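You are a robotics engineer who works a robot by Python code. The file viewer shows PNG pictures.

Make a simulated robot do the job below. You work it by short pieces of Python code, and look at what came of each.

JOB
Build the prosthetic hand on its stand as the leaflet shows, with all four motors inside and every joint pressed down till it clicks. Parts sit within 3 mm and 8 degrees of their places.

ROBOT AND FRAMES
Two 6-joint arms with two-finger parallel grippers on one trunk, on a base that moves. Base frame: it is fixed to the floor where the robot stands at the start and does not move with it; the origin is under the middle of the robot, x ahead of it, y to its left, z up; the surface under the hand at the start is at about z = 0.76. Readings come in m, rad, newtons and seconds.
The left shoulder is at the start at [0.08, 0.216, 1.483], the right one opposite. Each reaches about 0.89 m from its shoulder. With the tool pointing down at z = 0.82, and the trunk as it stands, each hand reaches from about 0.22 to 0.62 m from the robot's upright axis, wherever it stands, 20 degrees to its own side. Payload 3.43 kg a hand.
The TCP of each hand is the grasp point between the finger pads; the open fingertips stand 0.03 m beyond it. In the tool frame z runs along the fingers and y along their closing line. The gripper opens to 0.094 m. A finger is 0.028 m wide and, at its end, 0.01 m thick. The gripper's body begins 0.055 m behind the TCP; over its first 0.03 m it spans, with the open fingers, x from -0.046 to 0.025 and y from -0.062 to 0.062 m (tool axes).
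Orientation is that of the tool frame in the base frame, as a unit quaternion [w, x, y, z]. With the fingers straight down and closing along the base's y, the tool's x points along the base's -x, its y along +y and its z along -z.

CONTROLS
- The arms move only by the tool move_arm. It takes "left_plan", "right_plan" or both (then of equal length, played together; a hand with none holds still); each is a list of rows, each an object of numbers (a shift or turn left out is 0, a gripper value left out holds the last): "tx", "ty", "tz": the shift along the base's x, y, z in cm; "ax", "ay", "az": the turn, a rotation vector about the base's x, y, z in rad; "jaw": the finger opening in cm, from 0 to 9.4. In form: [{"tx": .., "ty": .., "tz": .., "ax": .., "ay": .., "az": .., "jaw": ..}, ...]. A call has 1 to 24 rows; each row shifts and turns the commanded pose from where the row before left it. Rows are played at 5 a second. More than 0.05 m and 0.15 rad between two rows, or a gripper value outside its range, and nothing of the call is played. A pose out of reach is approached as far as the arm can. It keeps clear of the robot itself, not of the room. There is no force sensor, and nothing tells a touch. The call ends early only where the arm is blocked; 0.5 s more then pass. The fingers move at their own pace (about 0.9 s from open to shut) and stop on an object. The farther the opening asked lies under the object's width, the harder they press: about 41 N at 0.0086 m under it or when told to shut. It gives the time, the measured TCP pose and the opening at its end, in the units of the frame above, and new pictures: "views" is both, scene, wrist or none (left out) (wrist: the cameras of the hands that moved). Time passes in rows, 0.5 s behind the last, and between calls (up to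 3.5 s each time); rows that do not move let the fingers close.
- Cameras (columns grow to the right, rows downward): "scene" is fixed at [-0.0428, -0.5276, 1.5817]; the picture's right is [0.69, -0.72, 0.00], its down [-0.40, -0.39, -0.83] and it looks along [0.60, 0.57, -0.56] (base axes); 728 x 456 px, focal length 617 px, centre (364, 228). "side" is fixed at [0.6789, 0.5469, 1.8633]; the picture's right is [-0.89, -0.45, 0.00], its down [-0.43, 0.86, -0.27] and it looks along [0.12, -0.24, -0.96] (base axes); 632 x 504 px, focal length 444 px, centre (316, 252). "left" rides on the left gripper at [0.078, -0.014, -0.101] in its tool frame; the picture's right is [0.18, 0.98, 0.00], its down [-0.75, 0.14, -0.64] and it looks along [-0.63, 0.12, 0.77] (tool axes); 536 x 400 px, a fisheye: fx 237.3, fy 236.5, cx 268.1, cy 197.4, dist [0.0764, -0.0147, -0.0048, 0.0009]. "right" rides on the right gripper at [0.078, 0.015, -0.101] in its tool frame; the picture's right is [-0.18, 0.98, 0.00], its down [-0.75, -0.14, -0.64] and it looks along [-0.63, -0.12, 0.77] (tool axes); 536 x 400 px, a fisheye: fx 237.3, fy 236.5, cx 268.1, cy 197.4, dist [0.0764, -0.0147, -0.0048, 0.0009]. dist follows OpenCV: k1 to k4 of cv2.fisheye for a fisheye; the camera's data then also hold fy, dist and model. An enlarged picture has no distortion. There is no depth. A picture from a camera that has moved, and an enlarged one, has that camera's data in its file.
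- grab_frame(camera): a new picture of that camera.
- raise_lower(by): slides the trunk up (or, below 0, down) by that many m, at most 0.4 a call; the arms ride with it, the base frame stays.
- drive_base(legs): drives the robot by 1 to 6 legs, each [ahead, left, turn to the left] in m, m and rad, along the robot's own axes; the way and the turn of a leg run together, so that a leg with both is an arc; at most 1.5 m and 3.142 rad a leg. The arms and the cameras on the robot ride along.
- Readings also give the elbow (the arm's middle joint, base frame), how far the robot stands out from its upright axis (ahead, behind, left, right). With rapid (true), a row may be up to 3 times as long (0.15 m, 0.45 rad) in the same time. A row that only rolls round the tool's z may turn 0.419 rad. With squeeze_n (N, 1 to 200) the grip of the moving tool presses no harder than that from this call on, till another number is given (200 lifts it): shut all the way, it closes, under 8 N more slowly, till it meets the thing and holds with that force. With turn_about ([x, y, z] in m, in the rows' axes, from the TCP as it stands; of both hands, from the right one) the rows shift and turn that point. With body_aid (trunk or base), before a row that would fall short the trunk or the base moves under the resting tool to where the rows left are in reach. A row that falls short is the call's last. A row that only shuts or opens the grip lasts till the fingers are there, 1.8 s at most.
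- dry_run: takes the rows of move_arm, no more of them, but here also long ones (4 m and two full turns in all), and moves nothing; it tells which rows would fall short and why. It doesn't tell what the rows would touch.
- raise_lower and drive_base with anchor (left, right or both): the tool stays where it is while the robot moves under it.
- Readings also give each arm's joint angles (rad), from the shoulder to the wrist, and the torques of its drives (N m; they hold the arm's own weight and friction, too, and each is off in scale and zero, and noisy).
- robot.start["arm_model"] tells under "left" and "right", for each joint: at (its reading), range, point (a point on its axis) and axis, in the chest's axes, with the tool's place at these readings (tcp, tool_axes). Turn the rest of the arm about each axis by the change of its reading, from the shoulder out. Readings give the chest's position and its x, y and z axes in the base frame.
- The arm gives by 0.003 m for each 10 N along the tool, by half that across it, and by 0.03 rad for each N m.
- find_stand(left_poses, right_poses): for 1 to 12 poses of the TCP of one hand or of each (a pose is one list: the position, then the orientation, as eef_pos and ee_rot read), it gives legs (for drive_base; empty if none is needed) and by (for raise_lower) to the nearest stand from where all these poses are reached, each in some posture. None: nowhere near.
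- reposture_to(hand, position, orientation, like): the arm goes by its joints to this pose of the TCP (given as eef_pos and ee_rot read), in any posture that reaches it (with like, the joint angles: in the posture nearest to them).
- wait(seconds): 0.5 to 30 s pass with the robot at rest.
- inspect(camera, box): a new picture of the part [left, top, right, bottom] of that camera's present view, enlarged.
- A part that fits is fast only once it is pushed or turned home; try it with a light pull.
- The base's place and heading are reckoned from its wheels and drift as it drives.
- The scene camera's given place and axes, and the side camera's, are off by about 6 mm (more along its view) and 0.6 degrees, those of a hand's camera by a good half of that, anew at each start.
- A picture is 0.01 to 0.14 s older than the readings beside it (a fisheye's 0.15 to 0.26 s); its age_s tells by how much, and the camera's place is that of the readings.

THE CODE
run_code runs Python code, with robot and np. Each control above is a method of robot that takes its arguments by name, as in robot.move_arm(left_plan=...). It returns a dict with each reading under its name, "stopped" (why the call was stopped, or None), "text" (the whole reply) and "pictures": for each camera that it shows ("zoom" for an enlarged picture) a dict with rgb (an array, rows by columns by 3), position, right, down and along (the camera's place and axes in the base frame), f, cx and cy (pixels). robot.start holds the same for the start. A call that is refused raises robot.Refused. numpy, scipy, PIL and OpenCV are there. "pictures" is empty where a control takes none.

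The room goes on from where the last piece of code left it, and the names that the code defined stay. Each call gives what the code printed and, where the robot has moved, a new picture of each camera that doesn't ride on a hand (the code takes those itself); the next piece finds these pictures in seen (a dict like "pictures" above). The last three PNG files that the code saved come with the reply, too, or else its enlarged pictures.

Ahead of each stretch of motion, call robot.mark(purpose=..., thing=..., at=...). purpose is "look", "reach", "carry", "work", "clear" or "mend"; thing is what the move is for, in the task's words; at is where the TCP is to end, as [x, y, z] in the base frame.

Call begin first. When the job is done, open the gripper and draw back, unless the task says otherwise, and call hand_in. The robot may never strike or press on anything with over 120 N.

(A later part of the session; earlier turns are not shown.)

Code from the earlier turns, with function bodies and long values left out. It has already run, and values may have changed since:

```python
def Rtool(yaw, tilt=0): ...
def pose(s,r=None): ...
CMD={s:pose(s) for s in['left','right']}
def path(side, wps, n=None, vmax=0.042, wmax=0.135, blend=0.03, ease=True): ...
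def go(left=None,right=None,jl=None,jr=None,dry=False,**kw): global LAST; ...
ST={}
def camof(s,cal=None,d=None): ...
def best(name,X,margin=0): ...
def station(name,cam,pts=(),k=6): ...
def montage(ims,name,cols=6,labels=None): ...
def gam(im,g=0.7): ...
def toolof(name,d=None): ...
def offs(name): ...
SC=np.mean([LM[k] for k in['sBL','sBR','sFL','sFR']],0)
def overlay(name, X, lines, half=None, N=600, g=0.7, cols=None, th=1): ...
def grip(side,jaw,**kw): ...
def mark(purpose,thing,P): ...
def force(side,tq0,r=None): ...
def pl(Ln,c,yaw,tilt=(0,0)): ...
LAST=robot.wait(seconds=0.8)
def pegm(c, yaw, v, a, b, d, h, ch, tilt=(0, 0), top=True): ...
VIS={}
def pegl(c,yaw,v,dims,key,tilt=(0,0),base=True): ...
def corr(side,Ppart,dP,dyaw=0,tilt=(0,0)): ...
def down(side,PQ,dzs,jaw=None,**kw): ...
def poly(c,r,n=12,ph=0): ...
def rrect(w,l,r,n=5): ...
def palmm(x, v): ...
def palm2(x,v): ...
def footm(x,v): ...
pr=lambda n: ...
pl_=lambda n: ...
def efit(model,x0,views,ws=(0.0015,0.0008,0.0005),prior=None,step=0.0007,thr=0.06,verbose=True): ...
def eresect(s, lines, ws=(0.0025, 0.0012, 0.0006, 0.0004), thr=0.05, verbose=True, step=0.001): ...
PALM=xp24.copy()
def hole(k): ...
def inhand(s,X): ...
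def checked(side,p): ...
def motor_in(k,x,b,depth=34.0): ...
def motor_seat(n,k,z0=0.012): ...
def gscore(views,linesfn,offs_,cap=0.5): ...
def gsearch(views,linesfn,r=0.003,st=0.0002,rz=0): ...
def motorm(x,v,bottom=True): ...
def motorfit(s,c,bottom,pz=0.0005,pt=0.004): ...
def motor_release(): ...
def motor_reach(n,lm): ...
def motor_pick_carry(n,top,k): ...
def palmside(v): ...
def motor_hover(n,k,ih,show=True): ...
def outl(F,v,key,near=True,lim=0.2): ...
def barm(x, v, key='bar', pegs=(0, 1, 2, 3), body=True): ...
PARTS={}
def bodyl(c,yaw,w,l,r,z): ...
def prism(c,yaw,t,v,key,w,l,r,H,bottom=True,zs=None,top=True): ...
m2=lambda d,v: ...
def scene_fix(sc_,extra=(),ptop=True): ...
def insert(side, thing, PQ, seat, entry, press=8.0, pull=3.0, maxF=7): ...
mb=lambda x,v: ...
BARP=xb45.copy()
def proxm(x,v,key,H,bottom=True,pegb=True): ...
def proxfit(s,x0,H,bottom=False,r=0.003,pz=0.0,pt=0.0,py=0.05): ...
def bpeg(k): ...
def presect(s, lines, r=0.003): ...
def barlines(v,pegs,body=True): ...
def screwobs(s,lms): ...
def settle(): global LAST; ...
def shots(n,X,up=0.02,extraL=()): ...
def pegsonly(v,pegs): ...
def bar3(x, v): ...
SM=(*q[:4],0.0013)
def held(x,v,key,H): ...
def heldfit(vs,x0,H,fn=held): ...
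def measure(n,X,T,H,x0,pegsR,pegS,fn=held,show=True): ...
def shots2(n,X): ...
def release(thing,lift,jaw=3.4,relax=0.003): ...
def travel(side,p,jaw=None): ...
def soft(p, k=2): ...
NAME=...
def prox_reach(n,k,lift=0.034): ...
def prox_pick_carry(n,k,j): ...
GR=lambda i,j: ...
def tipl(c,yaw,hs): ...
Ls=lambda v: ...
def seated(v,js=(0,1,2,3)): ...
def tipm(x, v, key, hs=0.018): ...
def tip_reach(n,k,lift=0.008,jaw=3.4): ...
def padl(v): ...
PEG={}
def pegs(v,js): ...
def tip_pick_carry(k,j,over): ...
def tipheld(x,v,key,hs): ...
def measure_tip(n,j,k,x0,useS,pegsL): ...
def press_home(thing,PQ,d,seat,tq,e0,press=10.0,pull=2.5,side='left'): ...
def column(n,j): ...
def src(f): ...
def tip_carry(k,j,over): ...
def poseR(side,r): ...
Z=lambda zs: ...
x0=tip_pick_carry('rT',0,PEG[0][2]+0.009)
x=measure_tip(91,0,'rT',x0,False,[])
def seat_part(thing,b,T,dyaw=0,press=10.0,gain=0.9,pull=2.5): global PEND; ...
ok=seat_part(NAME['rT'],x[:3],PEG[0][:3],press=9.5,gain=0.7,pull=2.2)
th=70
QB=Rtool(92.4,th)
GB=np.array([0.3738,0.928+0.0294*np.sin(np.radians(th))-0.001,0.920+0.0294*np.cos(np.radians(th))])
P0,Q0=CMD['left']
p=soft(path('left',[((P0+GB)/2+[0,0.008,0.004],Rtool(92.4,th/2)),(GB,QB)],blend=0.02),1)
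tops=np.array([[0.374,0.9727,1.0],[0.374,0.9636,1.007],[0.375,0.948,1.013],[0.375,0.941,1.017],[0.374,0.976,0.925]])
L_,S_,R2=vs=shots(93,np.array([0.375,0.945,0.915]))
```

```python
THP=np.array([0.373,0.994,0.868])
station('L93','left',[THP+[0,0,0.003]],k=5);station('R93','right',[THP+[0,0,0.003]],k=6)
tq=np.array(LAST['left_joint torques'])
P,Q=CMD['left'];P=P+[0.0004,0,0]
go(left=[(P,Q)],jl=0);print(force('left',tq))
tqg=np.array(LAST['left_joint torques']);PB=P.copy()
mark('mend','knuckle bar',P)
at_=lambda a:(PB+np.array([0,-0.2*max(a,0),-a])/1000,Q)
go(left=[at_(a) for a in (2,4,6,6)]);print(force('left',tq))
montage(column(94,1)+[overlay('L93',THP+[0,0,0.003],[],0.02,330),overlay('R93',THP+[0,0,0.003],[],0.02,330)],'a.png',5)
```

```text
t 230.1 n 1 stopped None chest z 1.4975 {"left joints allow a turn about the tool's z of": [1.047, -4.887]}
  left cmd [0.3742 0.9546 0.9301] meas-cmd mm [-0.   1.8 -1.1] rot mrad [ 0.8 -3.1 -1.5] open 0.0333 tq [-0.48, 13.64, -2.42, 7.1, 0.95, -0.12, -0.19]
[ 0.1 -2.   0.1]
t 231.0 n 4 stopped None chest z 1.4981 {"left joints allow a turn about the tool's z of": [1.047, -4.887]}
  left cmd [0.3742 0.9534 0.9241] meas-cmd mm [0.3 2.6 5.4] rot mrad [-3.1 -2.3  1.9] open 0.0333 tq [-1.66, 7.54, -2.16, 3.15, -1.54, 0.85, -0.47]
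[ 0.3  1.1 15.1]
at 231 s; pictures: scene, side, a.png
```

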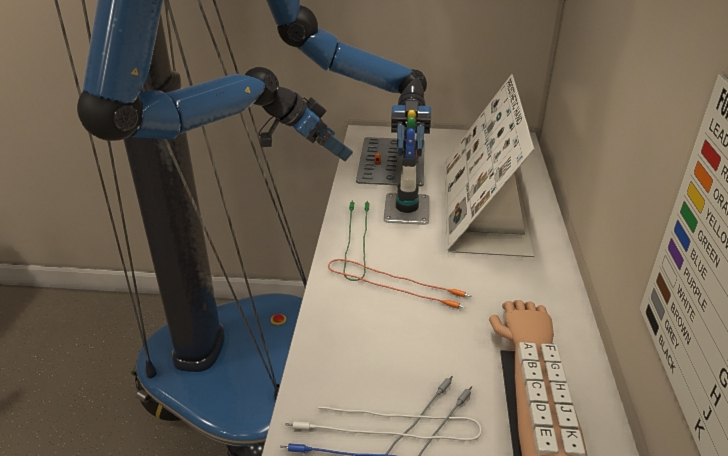

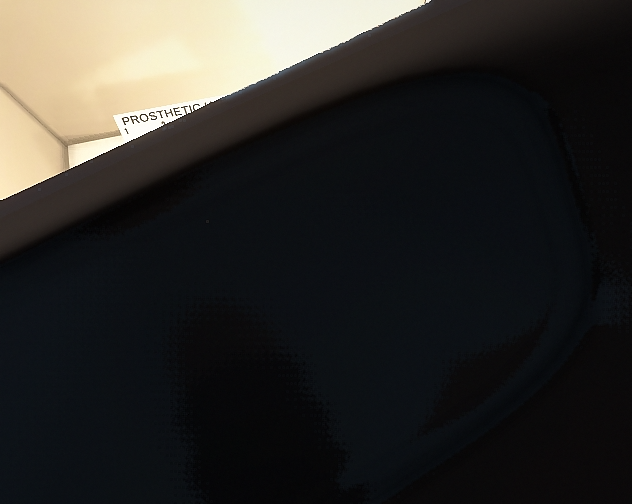

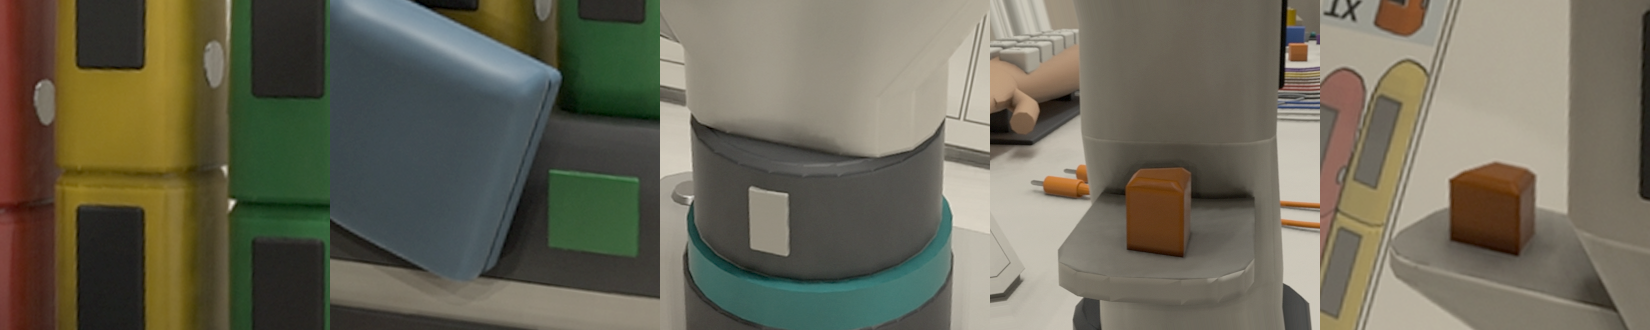

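```python
X=np.array([0.375,0.945,0.915])
vs=shots(95,X)
montage([overlay(s,X,[],0.035,560) for s in vs],'b.png',3)
from PIL import Image
Image.fromarray(ST['L95']['full']['rgb']).resize((1072,800)).save('a.png')
```

```text
at 231 s; pictures: b.png, a.png
```

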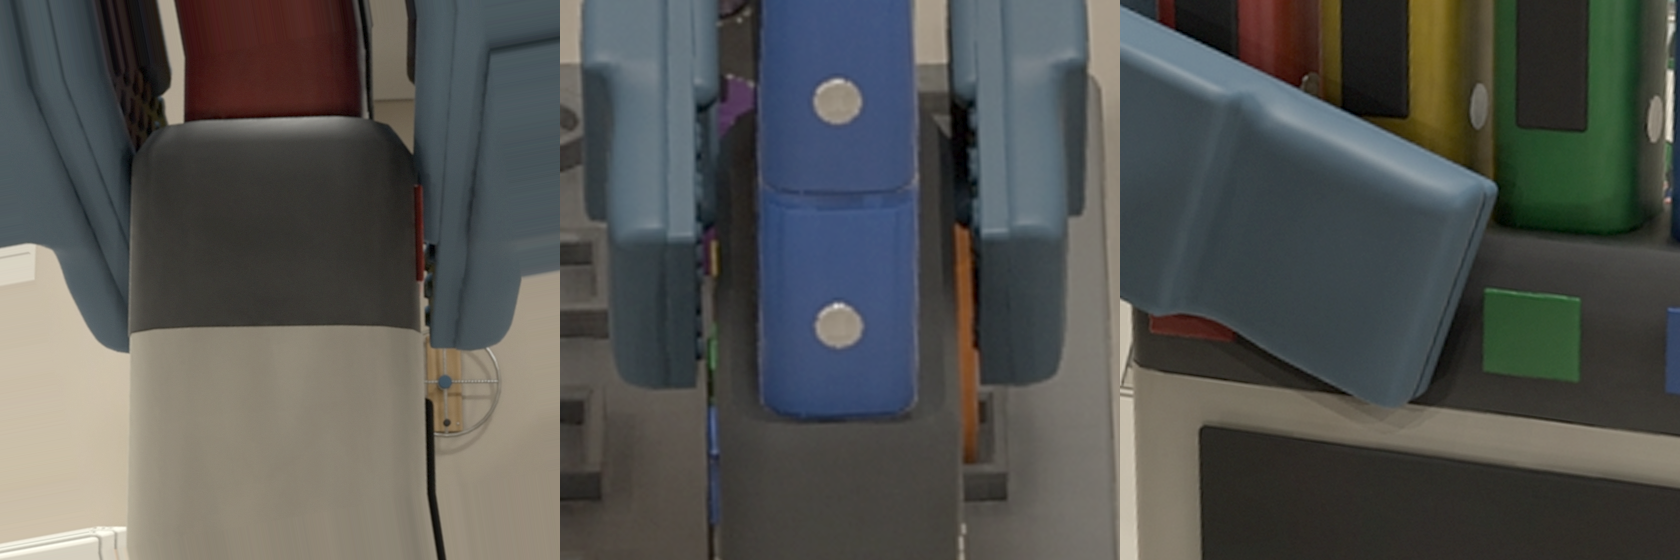

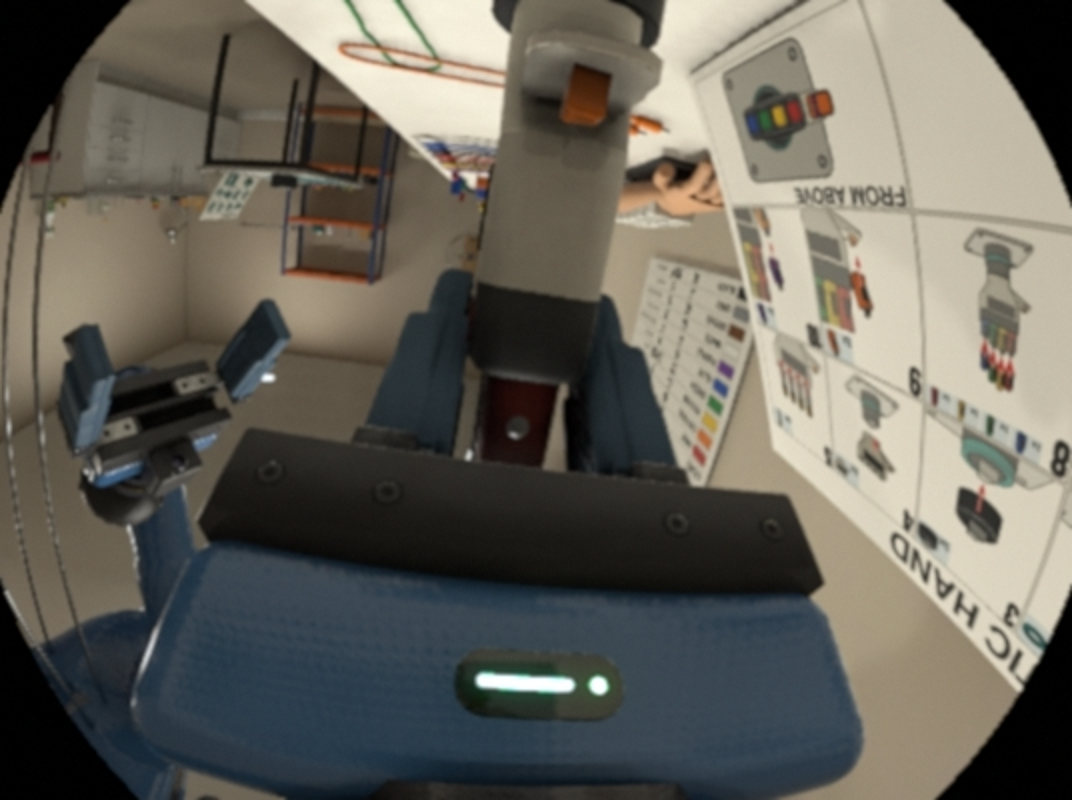

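```python
go(left=[at_(a) for a in (8,9.5,9.5)]);print(force('left',tq))
def barview(n):
    s='R%d'%n;pts=[bpeg(0)-[0.015,0,0.021],bpeg(3)-[0.015,0,0.021],np.array([SC[0],SC[1],0.812])];station(s,'right',pts)
    return [overlay(s,pts[0],[],0.018,330),overlay(s,pts[1],[],0.018,330),overlay(s,pts[2],[],0.034,330,g=0.6)]
ims=barview(96)
go(left=[at_(a) for a in (5,1,-1.2,-2.3,-2.3,-2.3)]);print(force('left',tq))
ims+=barview(97)
montage(ims,'a.png',3)
```

```text
t 231.9 n 3 stopped None chest z 1.4986 {"left joints allow a turn about the tool's z of": [0.873, -4.887]}
  left cmd [0.3742 0.9527 0.9206] meas-cmd mm [0.4 3.4 8.7] rot mrad [-1.  -8.4 -2.4] open 0.0333 tq [-1.12, 3.07, -2.1, -0.91, -3.84, 1.44, -0.17]
[ 1.9 -0.7 27.1]
t 233.2 n 6 stopped None chest z 1.496 {"left joints allow a turn about the tool's z of": [1.047, -4.887]}
  left cmd [0.3742 0.9546 0.9324] meas-cmd mm [ 0.4  1.  -2.8] rot mrad [-0.1 -5.7 -1.9] open 0.0333 tq [-0.85, 18.83, -1.4, 10.45, 3.77, -0.7, -0.01]
[ -1.8   0.3 -12.8]
at 233 s; pictures: scene, side, a.png
```

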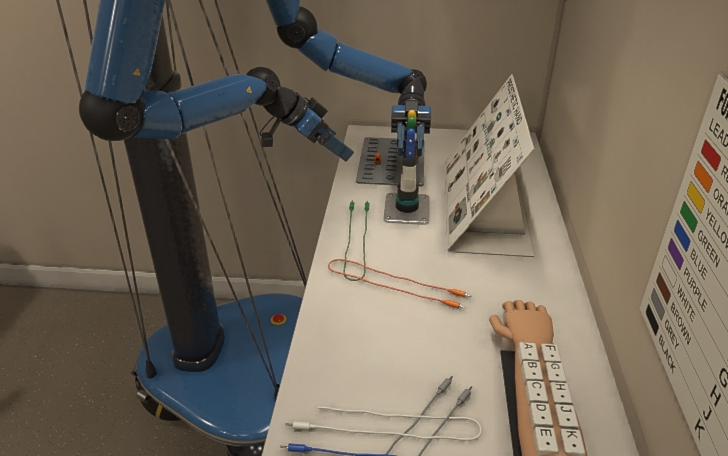

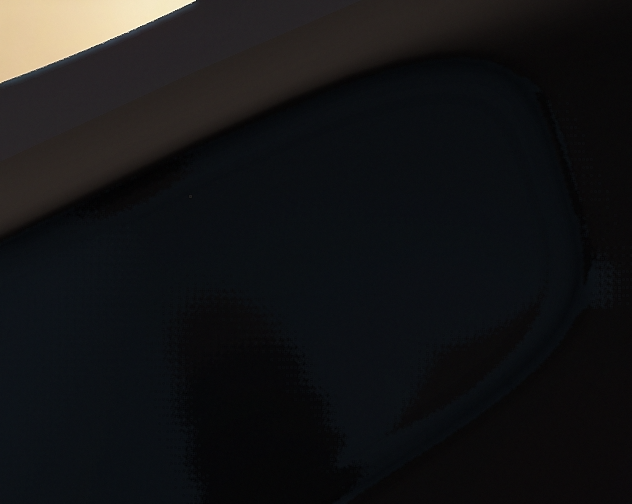

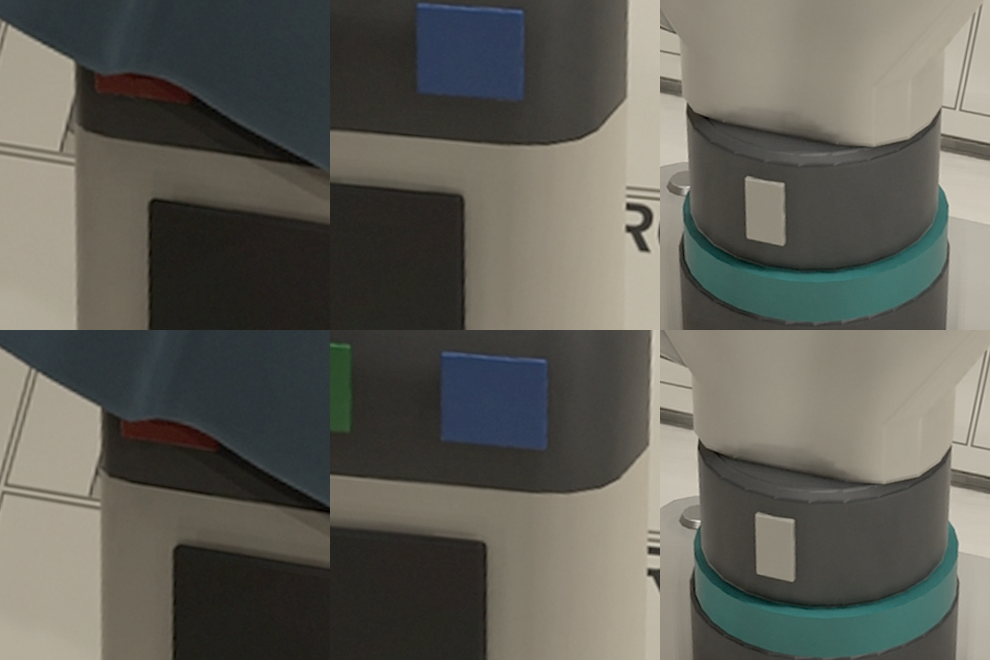

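```python
mark('clear','knuckle bar',PB)
go(left=[at_(0.5)],jl=4.6)
if LAST['left_opening']<0.042: grip('left',4.6)
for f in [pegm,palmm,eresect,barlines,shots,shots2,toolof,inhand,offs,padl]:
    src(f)
print(PALM,BARP,SM)
```

```text
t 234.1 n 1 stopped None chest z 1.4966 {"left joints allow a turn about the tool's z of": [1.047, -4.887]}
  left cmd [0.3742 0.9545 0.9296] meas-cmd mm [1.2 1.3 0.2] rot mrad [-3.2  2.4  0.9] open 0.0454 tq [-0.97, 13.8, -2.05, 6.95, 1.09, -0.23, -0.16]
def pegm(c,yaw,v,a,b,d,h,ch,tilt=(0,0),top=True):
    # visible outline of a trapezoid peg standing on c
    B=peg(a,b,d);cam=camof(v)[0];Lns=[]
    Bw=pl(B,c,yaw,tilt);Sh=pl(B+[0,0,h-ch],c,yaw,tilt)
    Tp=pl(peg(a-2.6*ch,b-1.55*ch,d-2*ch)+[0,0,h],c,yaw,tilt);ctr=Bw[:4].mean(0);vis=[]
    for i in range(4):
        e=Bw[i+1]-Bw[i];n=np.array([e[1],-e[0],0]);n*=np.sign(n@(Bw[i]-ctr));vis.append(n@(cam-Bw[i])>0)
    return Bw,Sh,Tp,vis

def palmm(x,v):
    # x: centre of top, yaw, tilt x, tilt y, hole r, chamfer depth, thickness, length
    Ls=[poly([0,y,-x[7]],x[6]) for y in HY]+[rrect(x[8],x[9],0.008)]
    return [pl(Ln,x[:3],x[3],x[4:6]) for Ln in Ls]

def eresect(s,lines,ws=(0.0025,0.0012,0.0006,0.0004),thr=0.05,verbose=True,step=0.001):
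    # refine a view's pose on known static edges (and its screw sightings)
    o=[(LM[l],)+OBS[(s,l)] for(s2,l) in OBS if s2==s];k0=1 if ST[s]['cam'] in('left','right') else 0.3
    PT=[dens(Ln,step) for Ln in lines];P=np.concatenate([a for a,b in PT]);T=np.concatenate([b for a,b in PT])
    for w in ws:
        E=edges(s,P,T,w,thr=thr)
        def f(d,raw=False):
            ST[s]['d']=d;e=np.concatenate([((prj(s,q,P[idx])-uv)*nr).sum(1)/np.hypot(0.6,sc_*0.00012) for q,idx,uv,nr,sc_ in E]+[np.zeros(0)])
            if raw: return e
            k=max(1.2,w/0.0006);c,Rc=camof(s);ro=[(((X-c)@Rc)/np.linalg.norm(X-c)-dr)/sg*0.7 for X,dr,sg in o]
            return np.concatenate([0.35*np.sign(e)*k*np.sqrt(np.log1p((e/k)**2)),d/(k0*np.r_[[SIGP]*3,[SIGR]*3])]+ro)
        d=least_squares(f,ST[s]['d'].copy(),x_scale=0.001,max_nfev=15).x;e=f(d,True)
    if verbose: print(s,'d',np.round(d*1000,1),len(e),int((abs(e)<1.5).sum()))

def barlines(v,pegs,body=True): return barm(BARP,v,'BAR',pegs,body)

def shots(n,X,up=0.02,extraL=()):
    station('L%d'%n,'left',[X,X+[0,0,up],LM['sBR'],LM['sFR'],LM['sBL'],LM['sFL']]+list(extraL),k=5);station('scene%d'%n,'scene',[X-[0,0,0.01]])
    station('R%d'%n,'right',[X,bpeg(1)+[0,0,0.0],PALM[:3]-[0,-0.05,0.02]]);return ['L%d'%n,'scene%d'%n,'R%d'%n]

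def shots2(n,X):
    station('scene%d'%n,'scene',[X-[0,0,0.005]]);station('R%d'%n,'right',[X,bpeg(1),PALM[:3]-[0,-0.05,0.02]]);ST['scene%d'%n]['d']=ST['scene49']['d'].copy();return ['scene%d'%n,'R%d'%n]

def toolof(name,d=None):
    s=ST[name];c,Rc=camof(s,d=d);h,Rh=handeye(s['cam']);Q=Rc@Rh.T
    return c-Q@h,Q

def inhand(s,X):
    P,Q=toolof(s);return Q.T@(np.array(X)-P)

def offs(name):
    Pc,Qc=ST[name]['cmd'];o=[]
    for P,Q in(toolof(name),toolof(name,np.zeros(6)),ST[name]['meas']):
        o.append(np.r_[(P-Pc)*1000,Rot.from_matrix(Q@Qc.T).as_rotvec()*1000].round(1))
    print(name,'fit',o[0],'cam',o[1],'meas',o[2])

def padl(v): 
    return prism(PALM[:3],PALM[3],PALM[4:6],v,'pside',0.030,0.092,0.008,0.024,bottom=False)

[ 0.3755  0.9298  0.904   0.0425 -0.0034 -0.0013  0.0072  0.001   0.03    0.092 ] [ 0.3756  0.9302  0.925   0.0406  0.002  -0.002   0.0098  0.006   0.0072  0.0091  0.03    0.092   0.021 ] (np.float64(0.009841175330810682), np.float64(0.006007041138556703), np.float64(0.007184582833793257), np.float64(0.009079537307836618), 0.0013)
at 234 s; pictures: scene, side
```

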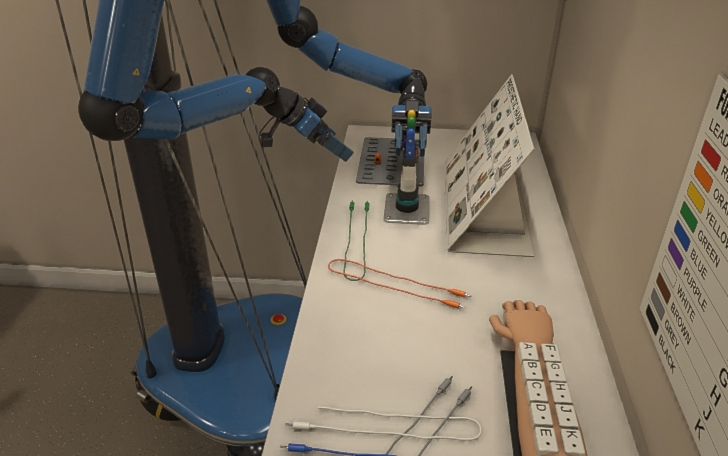

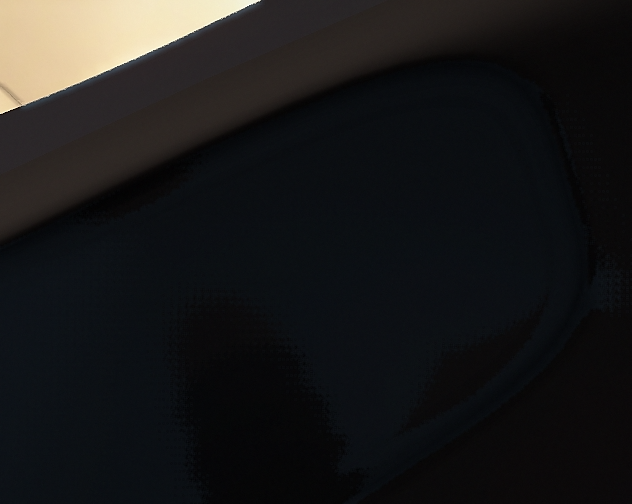

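```python
station('L98','left',[THP+[0,0,0.003],THP+[0,-0.018,0.03],[0.375,0.976,0.91]],k=5);station('R98','right',[THP+[0,0,0.003],PALM[:3]-[0,-0.05,0.02],bpeg(1),bpeg(3)],k=6)
presect('R98',barlines('R98',()))
presect('L98',barlines('L98',())+padl('L98'))
offs('L98');offs('R98')
vs=['R91','R69','L98','L28','L76','L91']
thm=lambda x,v:pegl(x[:3],x[3],v,SM,'thp')
xt=np.r_[THP-[0,0,0.002],PALM[3]]
montage([overlay(s,THP+[0,0,0.003],thm(xt,s),0.02,400) for s in vs],'a.png',3)
```

```text
R98 d [ 0.  -0.5 -0.2  0.2  0.3 -0.8] 109 105
L98 d [ 0.8 -0.6 -0.8  0.5 -0.4  0.4] 77 76
L98 fit [ 1.2  0.8  0.6 -2.5  4.9  1.4] cam [ 0.4  1.4  1.5 -3.   5.3  1. ] meas [ 1.2  1.3  0.2 -3.2  2.4  0.9]
R98 fit [ 4.   2.7 -2.3 -1.5 -3.  -0.9] cam [ 4.   3.3 -2.1 -1.7 -3.3 -0.1] meas [ 1.2  2.2  0.1 -5.8 -3.6  2.8]
at 234 s; pictures: a.png
```

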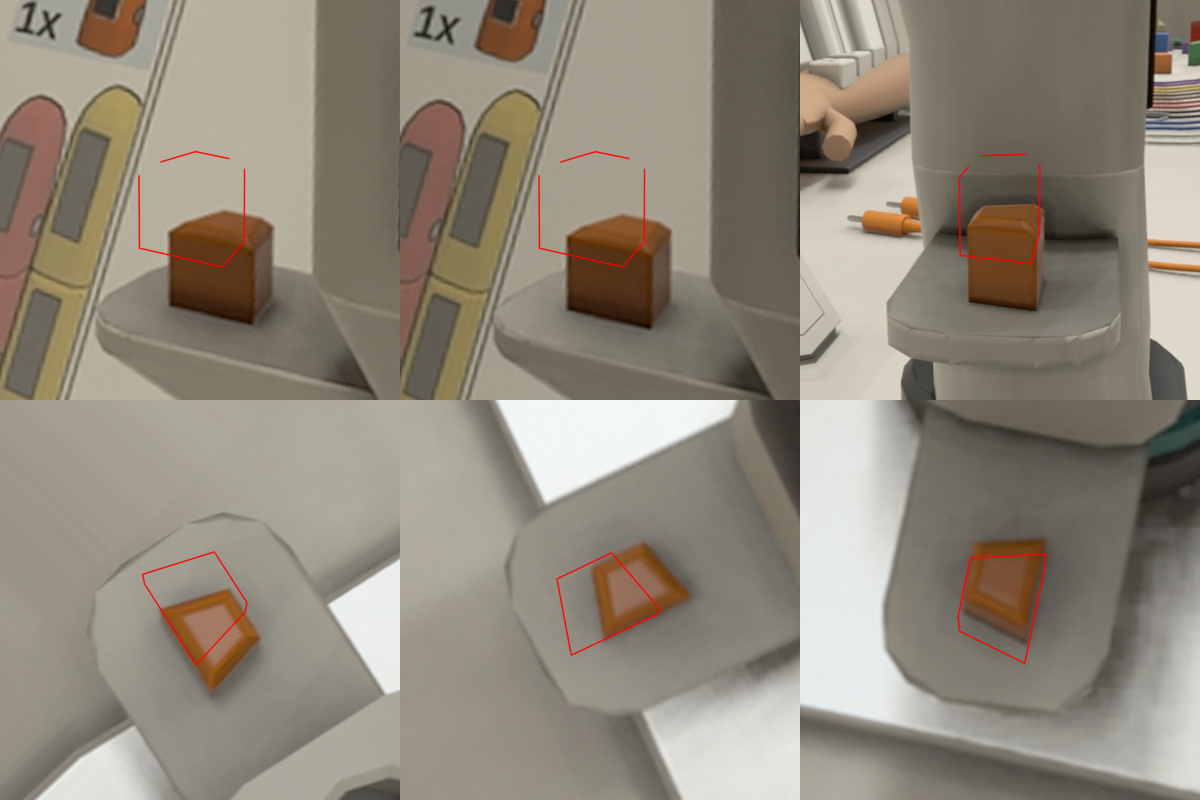

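```python
xt=np.r_[0.3728,0.9910,0.8602,PALM[3]]
thm=lambda x,v:pegl(x[:3],x[3],v,SM,'thp2')
use=['R91','R98','L98','L28','L76','L91']
xt[:3]+=gsearch(use,lambda v:thm(xt,v),r=0.002,rz=0.002)
xt=efit(thm,xt,use,prior=[.002,.002,.002,.03],ws=(0.0008,0.0005));print(xt,np.degrees(xt[3]))
montage([overlay(s,xt[:3]+[0,0,0.003],thm(xt,s),0.02,400) for s in use],'a.png',3)
# thumb parts from the stored views
def vlist(X):
    o=[]
    for s in ST:
        try:
            p=best(s,[np.array(X)+[0,0,0.015],np.array(X)-[0,0,0.015]])
        except Exception: continue
        if p is not None and p is not ST[s]['full'] and 'model' not in p: o.append(s)
    return o
for k,X in dict(oP=[0.3787,1.184,0.785],pu=[0.345,1.2495,0.78],oT=[0.279,1.153,0.78]).items(): print(k,vlist(X))
```

```text
search [ 0.2 -0.4  0.1] 252.9 next 235.9
{'R91': (60, 54), 'R98': (59, 36), 'L98': (63, 12), 'L28': (59, 34), 'L76': (58, 41), 'L91': (67, 46)}
[0.3733 0.9907 0.8602 0.0663] 3.8014333415682877
oP ['side0', 'scene1', 'scene11', 'scene15', 'R21', 'scene21', 'R22', 'scene22', 'R23', 'scene23', 'R24', 'scene24', 'R25', 'scene25', 'scene26', 'scene28', 'scene29', 'scene30', 'scene33', 'scene34', 'L35', 'scene37', 'scene38', 'L39', 'scene41', 'scene42', 'R44', 'scene44', 'R45', 'scene45', 'L46', 'scene48', 'scene49', 'scene50', 'scene51', 'scene54', 'scene55', 'scene56', 'scene57', 'scene59', 'scene60', 'L61', 'scene63', 'scene64', 'scene65', 'scene66', 'scene67', 'scene68', 'scene69', 'scene70', 'scene72', 'scene76', 'scene78', 'L80', 'scene82', 'scene84', 'scene91', 'scene93', 'scene95']
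pu ['side0', 'scene1', 'scene11', 'R21', 'scene21', 'scene22', 'scene23', 'scene24', 'scene25', 'scene26', 'scene28', 'scene29', 'scene30', 'scene33', 'scene34', 'scene37', 'scene38', 'L39', 'L40', 'scene41', 'scene42', 'R44', 'scene44', 'R45', 'scene45', 'L46', 'scene48', 'scene49', 'scene50', 'scene51', 'L52', 'scene54', 'scene55', 'scene56', 'scene57', 'scene59', 'scene60', 'L61', 'scene63', 'scene64', 'scene65', 'scene66', 'scene67', 'scene68', 'scene69', 'scene70', 'scene72', 'scene76', 'scene78', 'L80', 'L81', 'scene82', 'scene84', 'scene91', 'scene93', 'scene95']
oT ['side0', 'scene1', 'L3', 'scene5', 'scene11', 'scene15', 'scene16', 'scene17', 'scene18', 'R21', 'scene21', 'R22', 'scene22', 'R23', 'scene23', 'R24', 'scene24', 'R25', 'scene25', 'scene26', 'scene28', 'scene29', 'scene30', 'scene33', 'scene34', 'L35', 'scene37', 'scene38', 'L39', 'scene41', 'scene42', 'R44', 'scene44', 'R45', 'scene45', 'scene48', 'scene49', 'scene50', 'scene51', 'scene54', 'scene55', 'scene56', 'L57', 'scene57', 'scene59', 'scene60', 'L61', 'scene63', 'scene64', 'scene65', 'scene66', 'scene67', 'scene68', 'scene69', 'scene70', 'scene72', 'scene76', 'scene78', 'L80', 'scene82', 'scene84', 'scene91', 'scene93', 'scene95']
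at 234 s; pictures: a.png
```

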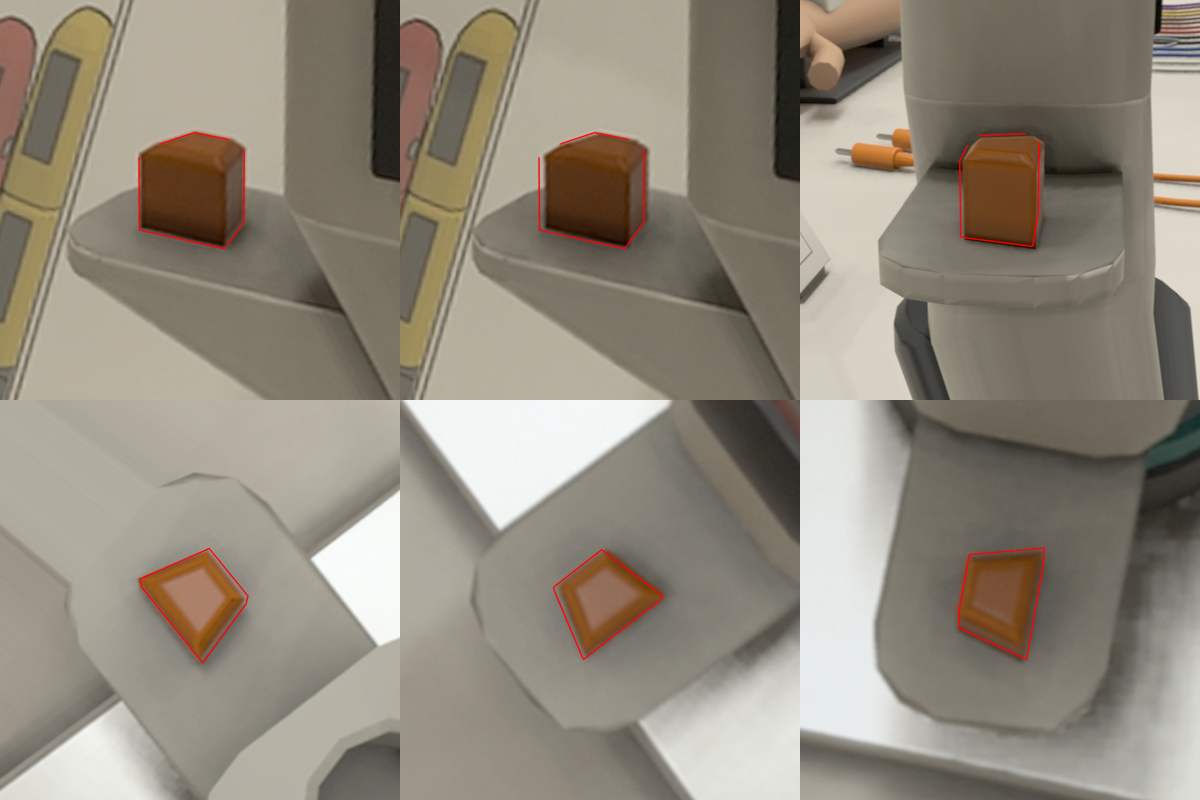

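```python
THP=np.r_[0.3732,0.9907,0.8602,PALM[3]]
ims=[overlay(s,[0.3787,1.184,0.785],[],0.028,330) for s in ['R21','R44','L35','L39','L61']]
ims+=[overlay(s,[0.345,1.2495,0.783],[],0.028,330) for s in ['R21','R44','L39','L52','L46']]
ims+=[overlay(s,[0.279,1.153,0.781],[],0.028,330) for s in ['R21','R44','L35','L57','L61']]
montage(ims,'a.png',5)
```

```text
at 234 s; pictures: a.png
```

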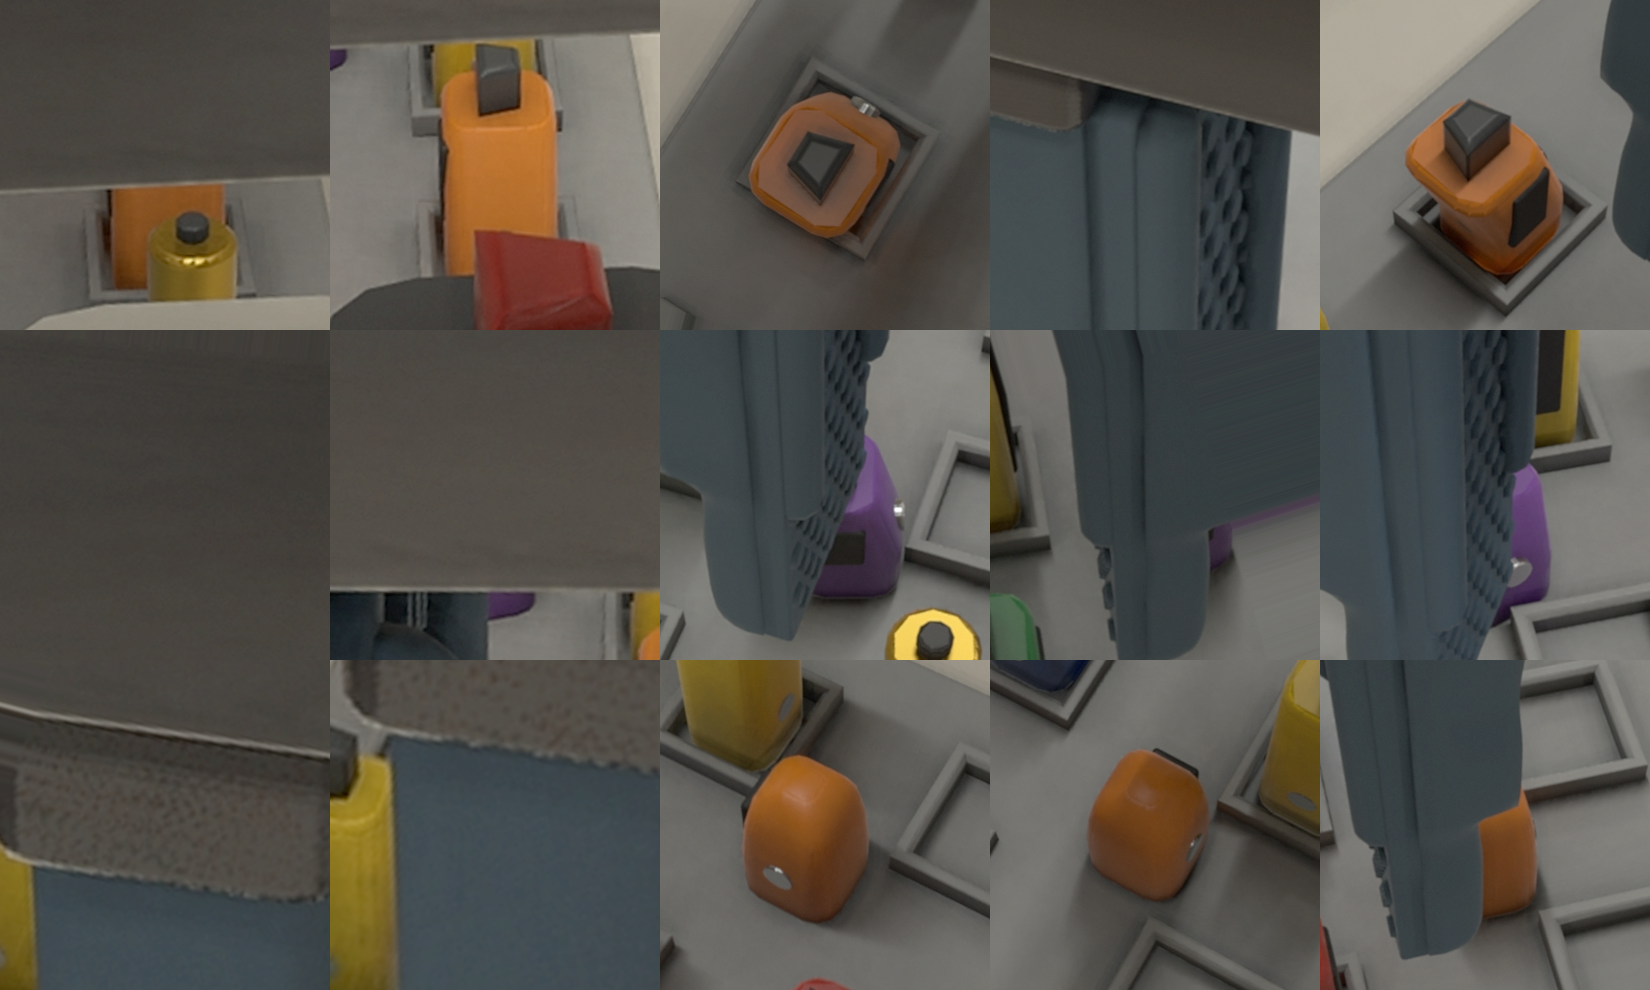

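```python
a=robot.inspect(camera='left',box=[340,0,500,200])['pictures']['zoom']['rgb']
Image.fromarray(a[::-1,::-1]).save('a.png')
f=robot.grab_frame(camera='right')['pictures']['right']['rgb'];Image.fromarray(f[::-1,::-1]).resize((1072,800)).save('b.png')
b=robot.inspect(camera='scene',box=[430,70,550,260])['pictures']['zoom']['rgb'];Image.fromarray(b).save('c.png')
```

```text
at 234 s; pictures: a.png, b.png, c.png
```

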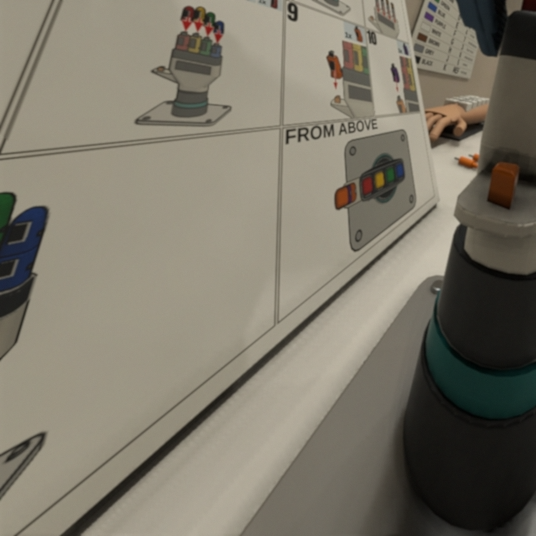

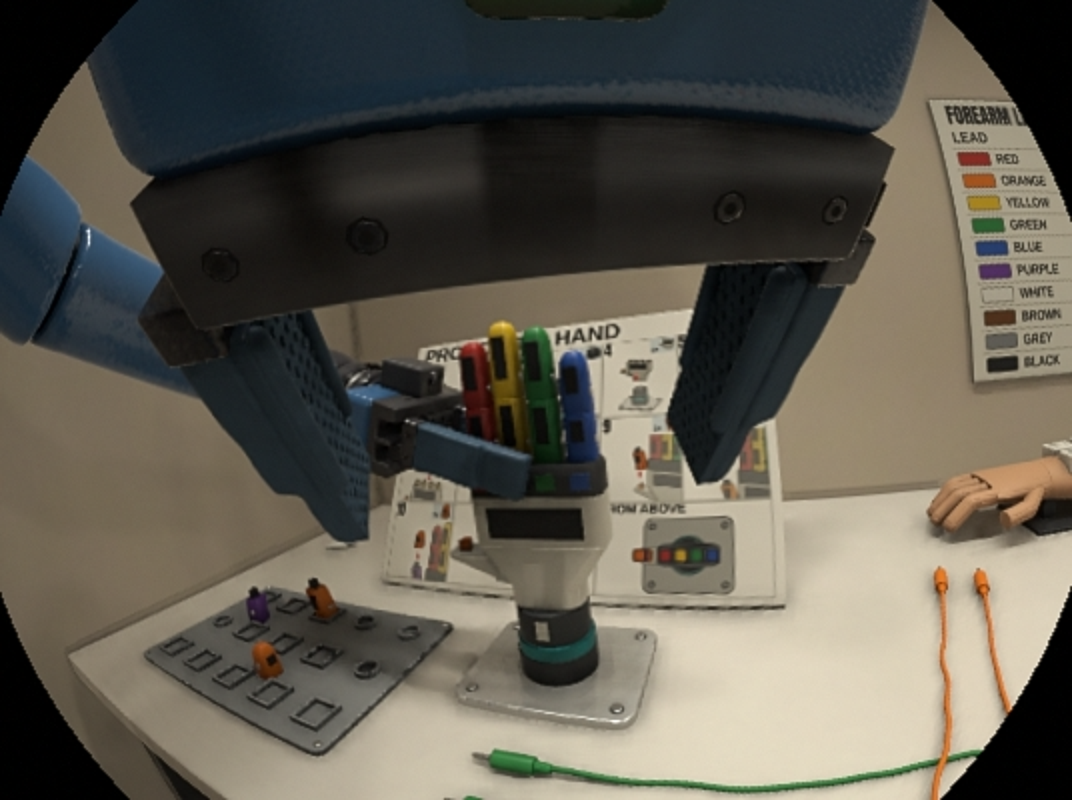

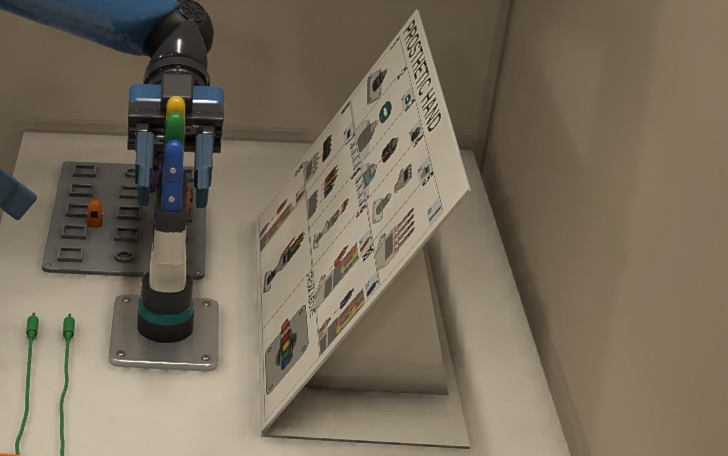

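```python
XS=[np.array([0.3787,1.184,0.785]),np.array([0.345,1.2495,0.783]),np.array([0.279,1.153,0.781])]
station('R98','right',XS,k=6)
ims=[overlay('R98',X,[],0.026,400) for X in XS]
ims+=[overlay('L80',XS[0],[],0.026,400),overlay('L81',XS[1],[],0.026,400),overlay('L80',XS[2],[],0.026,400)]
montage(ims,'a.png',3)
z1=robot.inspect(camera='right',box=[536-392,400-256,536-298,400-200])['pictures']['zoom']['rgb'][::-1,::-1]
z2=robot.inspect(camera='right',box=[536-250,400-305,536-180,400-240])['pictures']['zoom']['rgb'][::-1,::-1]
Image.fromarray(gam(z1,0.8)).resize((z1.shape[1]*3//2,z1.shape[0]*3//2),Image.LANCZOS).save('b.png');Image.fromarray(gam(z2,0.8)).resize((z2.shape[1]*3//2,z2.shape[0]*3//2),Image.LANCZOS).save('c.png')
```

```text
at 234 s; pictures: a.png, b.png, c.png
```

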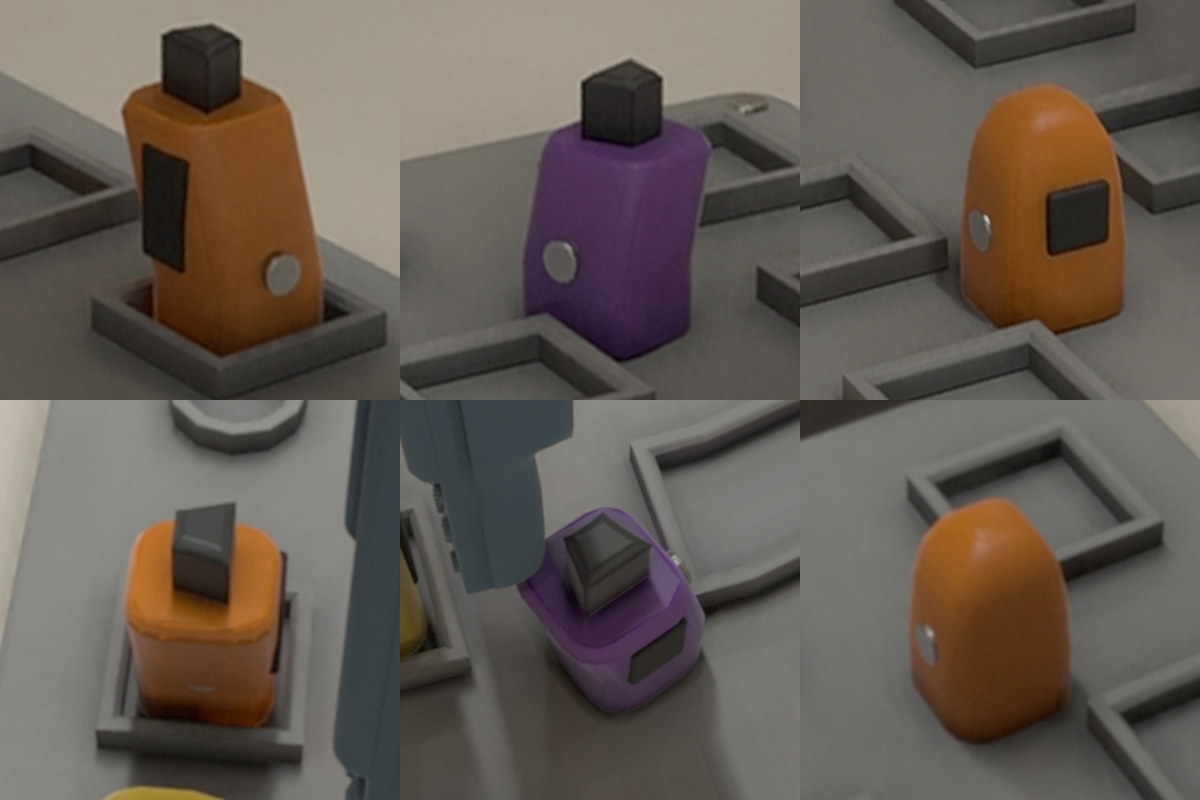

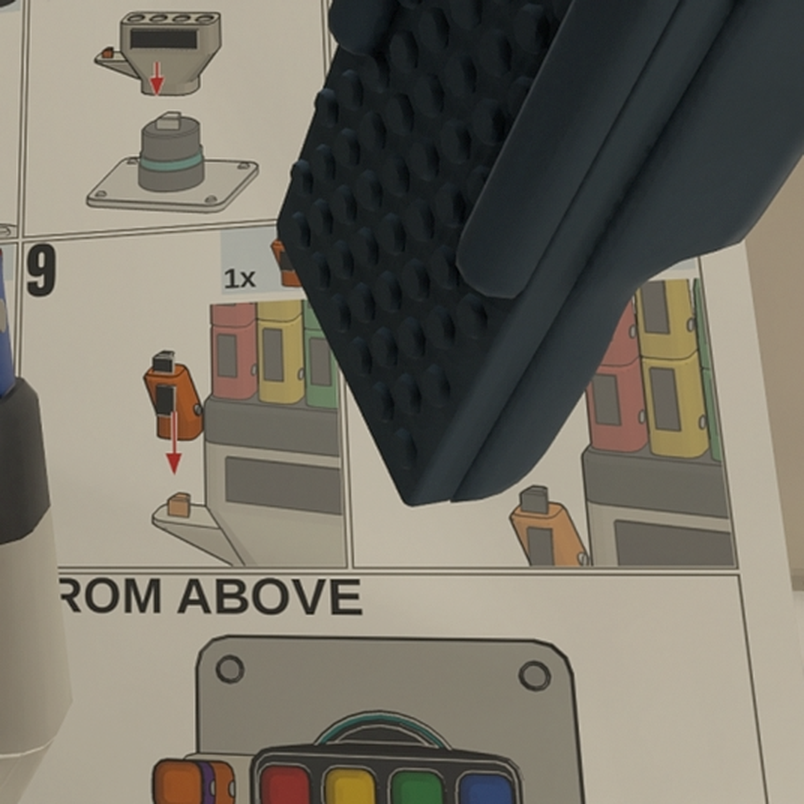

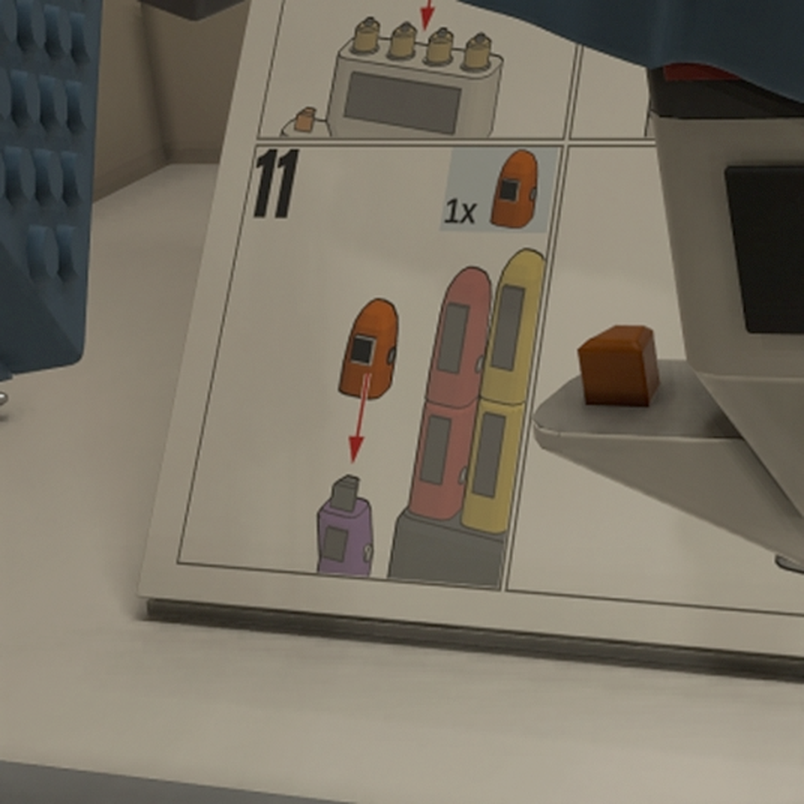

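```python
def thumbm(x,v,key,H,hk=0.010,foot=True,pg=True):
    # x: foot xyz, yaw, lean, tilt x, tilt y
    c=x[:3];t=x[5:7] if len(x)>5 else (0,0);F=rrect(0.0182,0.0182,0.0049,4);cam=camof(v)[0];Ls=[]
    B=pl(F,c,x[3],t);K=pl(F+[0,0,hk],c,x[3],t)
    if foot: Ls+=outl(B,v,key,True,0.3)
    if (key,v,'sil') not in VIS:
        d=(B[:-1]-cam)[:,:2];d0=d.mean(0);an=np.arctan2(d0[0]*d[:,1]-d0[1]*d[:,0],d@d0);VIS[(key,v,'sil')]=(an.argmin(),an.argmax())
    B0=B if foot else pl(F+[0,0,0.005],c,x[3],t)
    for i in VIS[(key,v,'sil')]: Ls.append(np.array([B0[i],K[i]]))
    if pg: Ls+=pegl(pl([[0,x[4],H]],c,x[3],t)[0],x[3],v,SM,(key,'p'),t)
    return Ls
yp=PARTS['pu'][3]
xp=np.r_[PARTS['pu'][:2]-0.004*np.array([-np.sin(yp),np.cos(yp)]),0.766,yp,0.004]
m=lambda x,v:thumbm(x,v,'pu1',0.0262)
use=['L80','L81']
for s in use+['R98']:
    presect(s,pegl(PARTS['pu'][:3],yp,s,SM,'pu0')+(pegl(PARTS['oP'][:3],PARTS['oP'][3],s,SM,'o0') if s!='L81' else []))
xp=efit(m,xp,use+['R98'],prior=[.003,.003,0,.05,.004]);print(xp,np.degrees(xp[3]))
xo=np.r_[0.3787,1.1808,0.766,PARTS['oP'][3],0.007]
mo=lambda x,v:thumbm(x,v,'or1',0.0322,foot=False)
xo=efit(mo,xo,['L80','R98','L35','L61'],prior=[.002,.002,0,.03,.002]);print(xo,np.degrees(xo[3]))
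def otm(x,v):
    Ls=thumbm(np.r_[x[:4],0],v,'ot1',0.03,hk=0.010,pg=False)
    return Ls
xq=np.r_[0.279,1.153,0.766,np.pi/2]
useq=['L80','R98','L35','L57']
xq[:3]+=gsearch(useq,lambda v:otm(xq,v),r=0.005)
ims=[overlay(s,XS[1],m(xp,s),0.026,330) for s in use+['R98']]+[overlay(s,XS[0],mo(xo,s),0.026,330) for s in ['R98']]+[overlay(s,XS[2],otm(xq,s),0.026,330) for s in useq]
montage(ims,'a.png',4)
```

```text
L80 d [ 0.9 -0.5  1.  -1.2 -0.9 -0.2] 92 87
L81 d [-0.1 -0.7  0.7 -0.6  0.1  0. ] 44 39
R98 d [-1.   0.3  0.   0.4  1.1  2.8] 82 82
{'L80': (130, 109), 'L81': (133, 110), 'R98': (127, 107)}
[ 0.3411  1.2481  0.766  -1.2154  0.0041] -69.63560032410234
{'L80': (79, 75), 'R98': (74, 73), 'L35': (77, 35), 'L61': (43, 27)}
[0.3787 1.181  0.766  0.0201 0.0069] 1.1529762810345547
search [ 2.2 -1.2  0. ] 154.1 next 149.8
at 234 s; pictures: a.png
```

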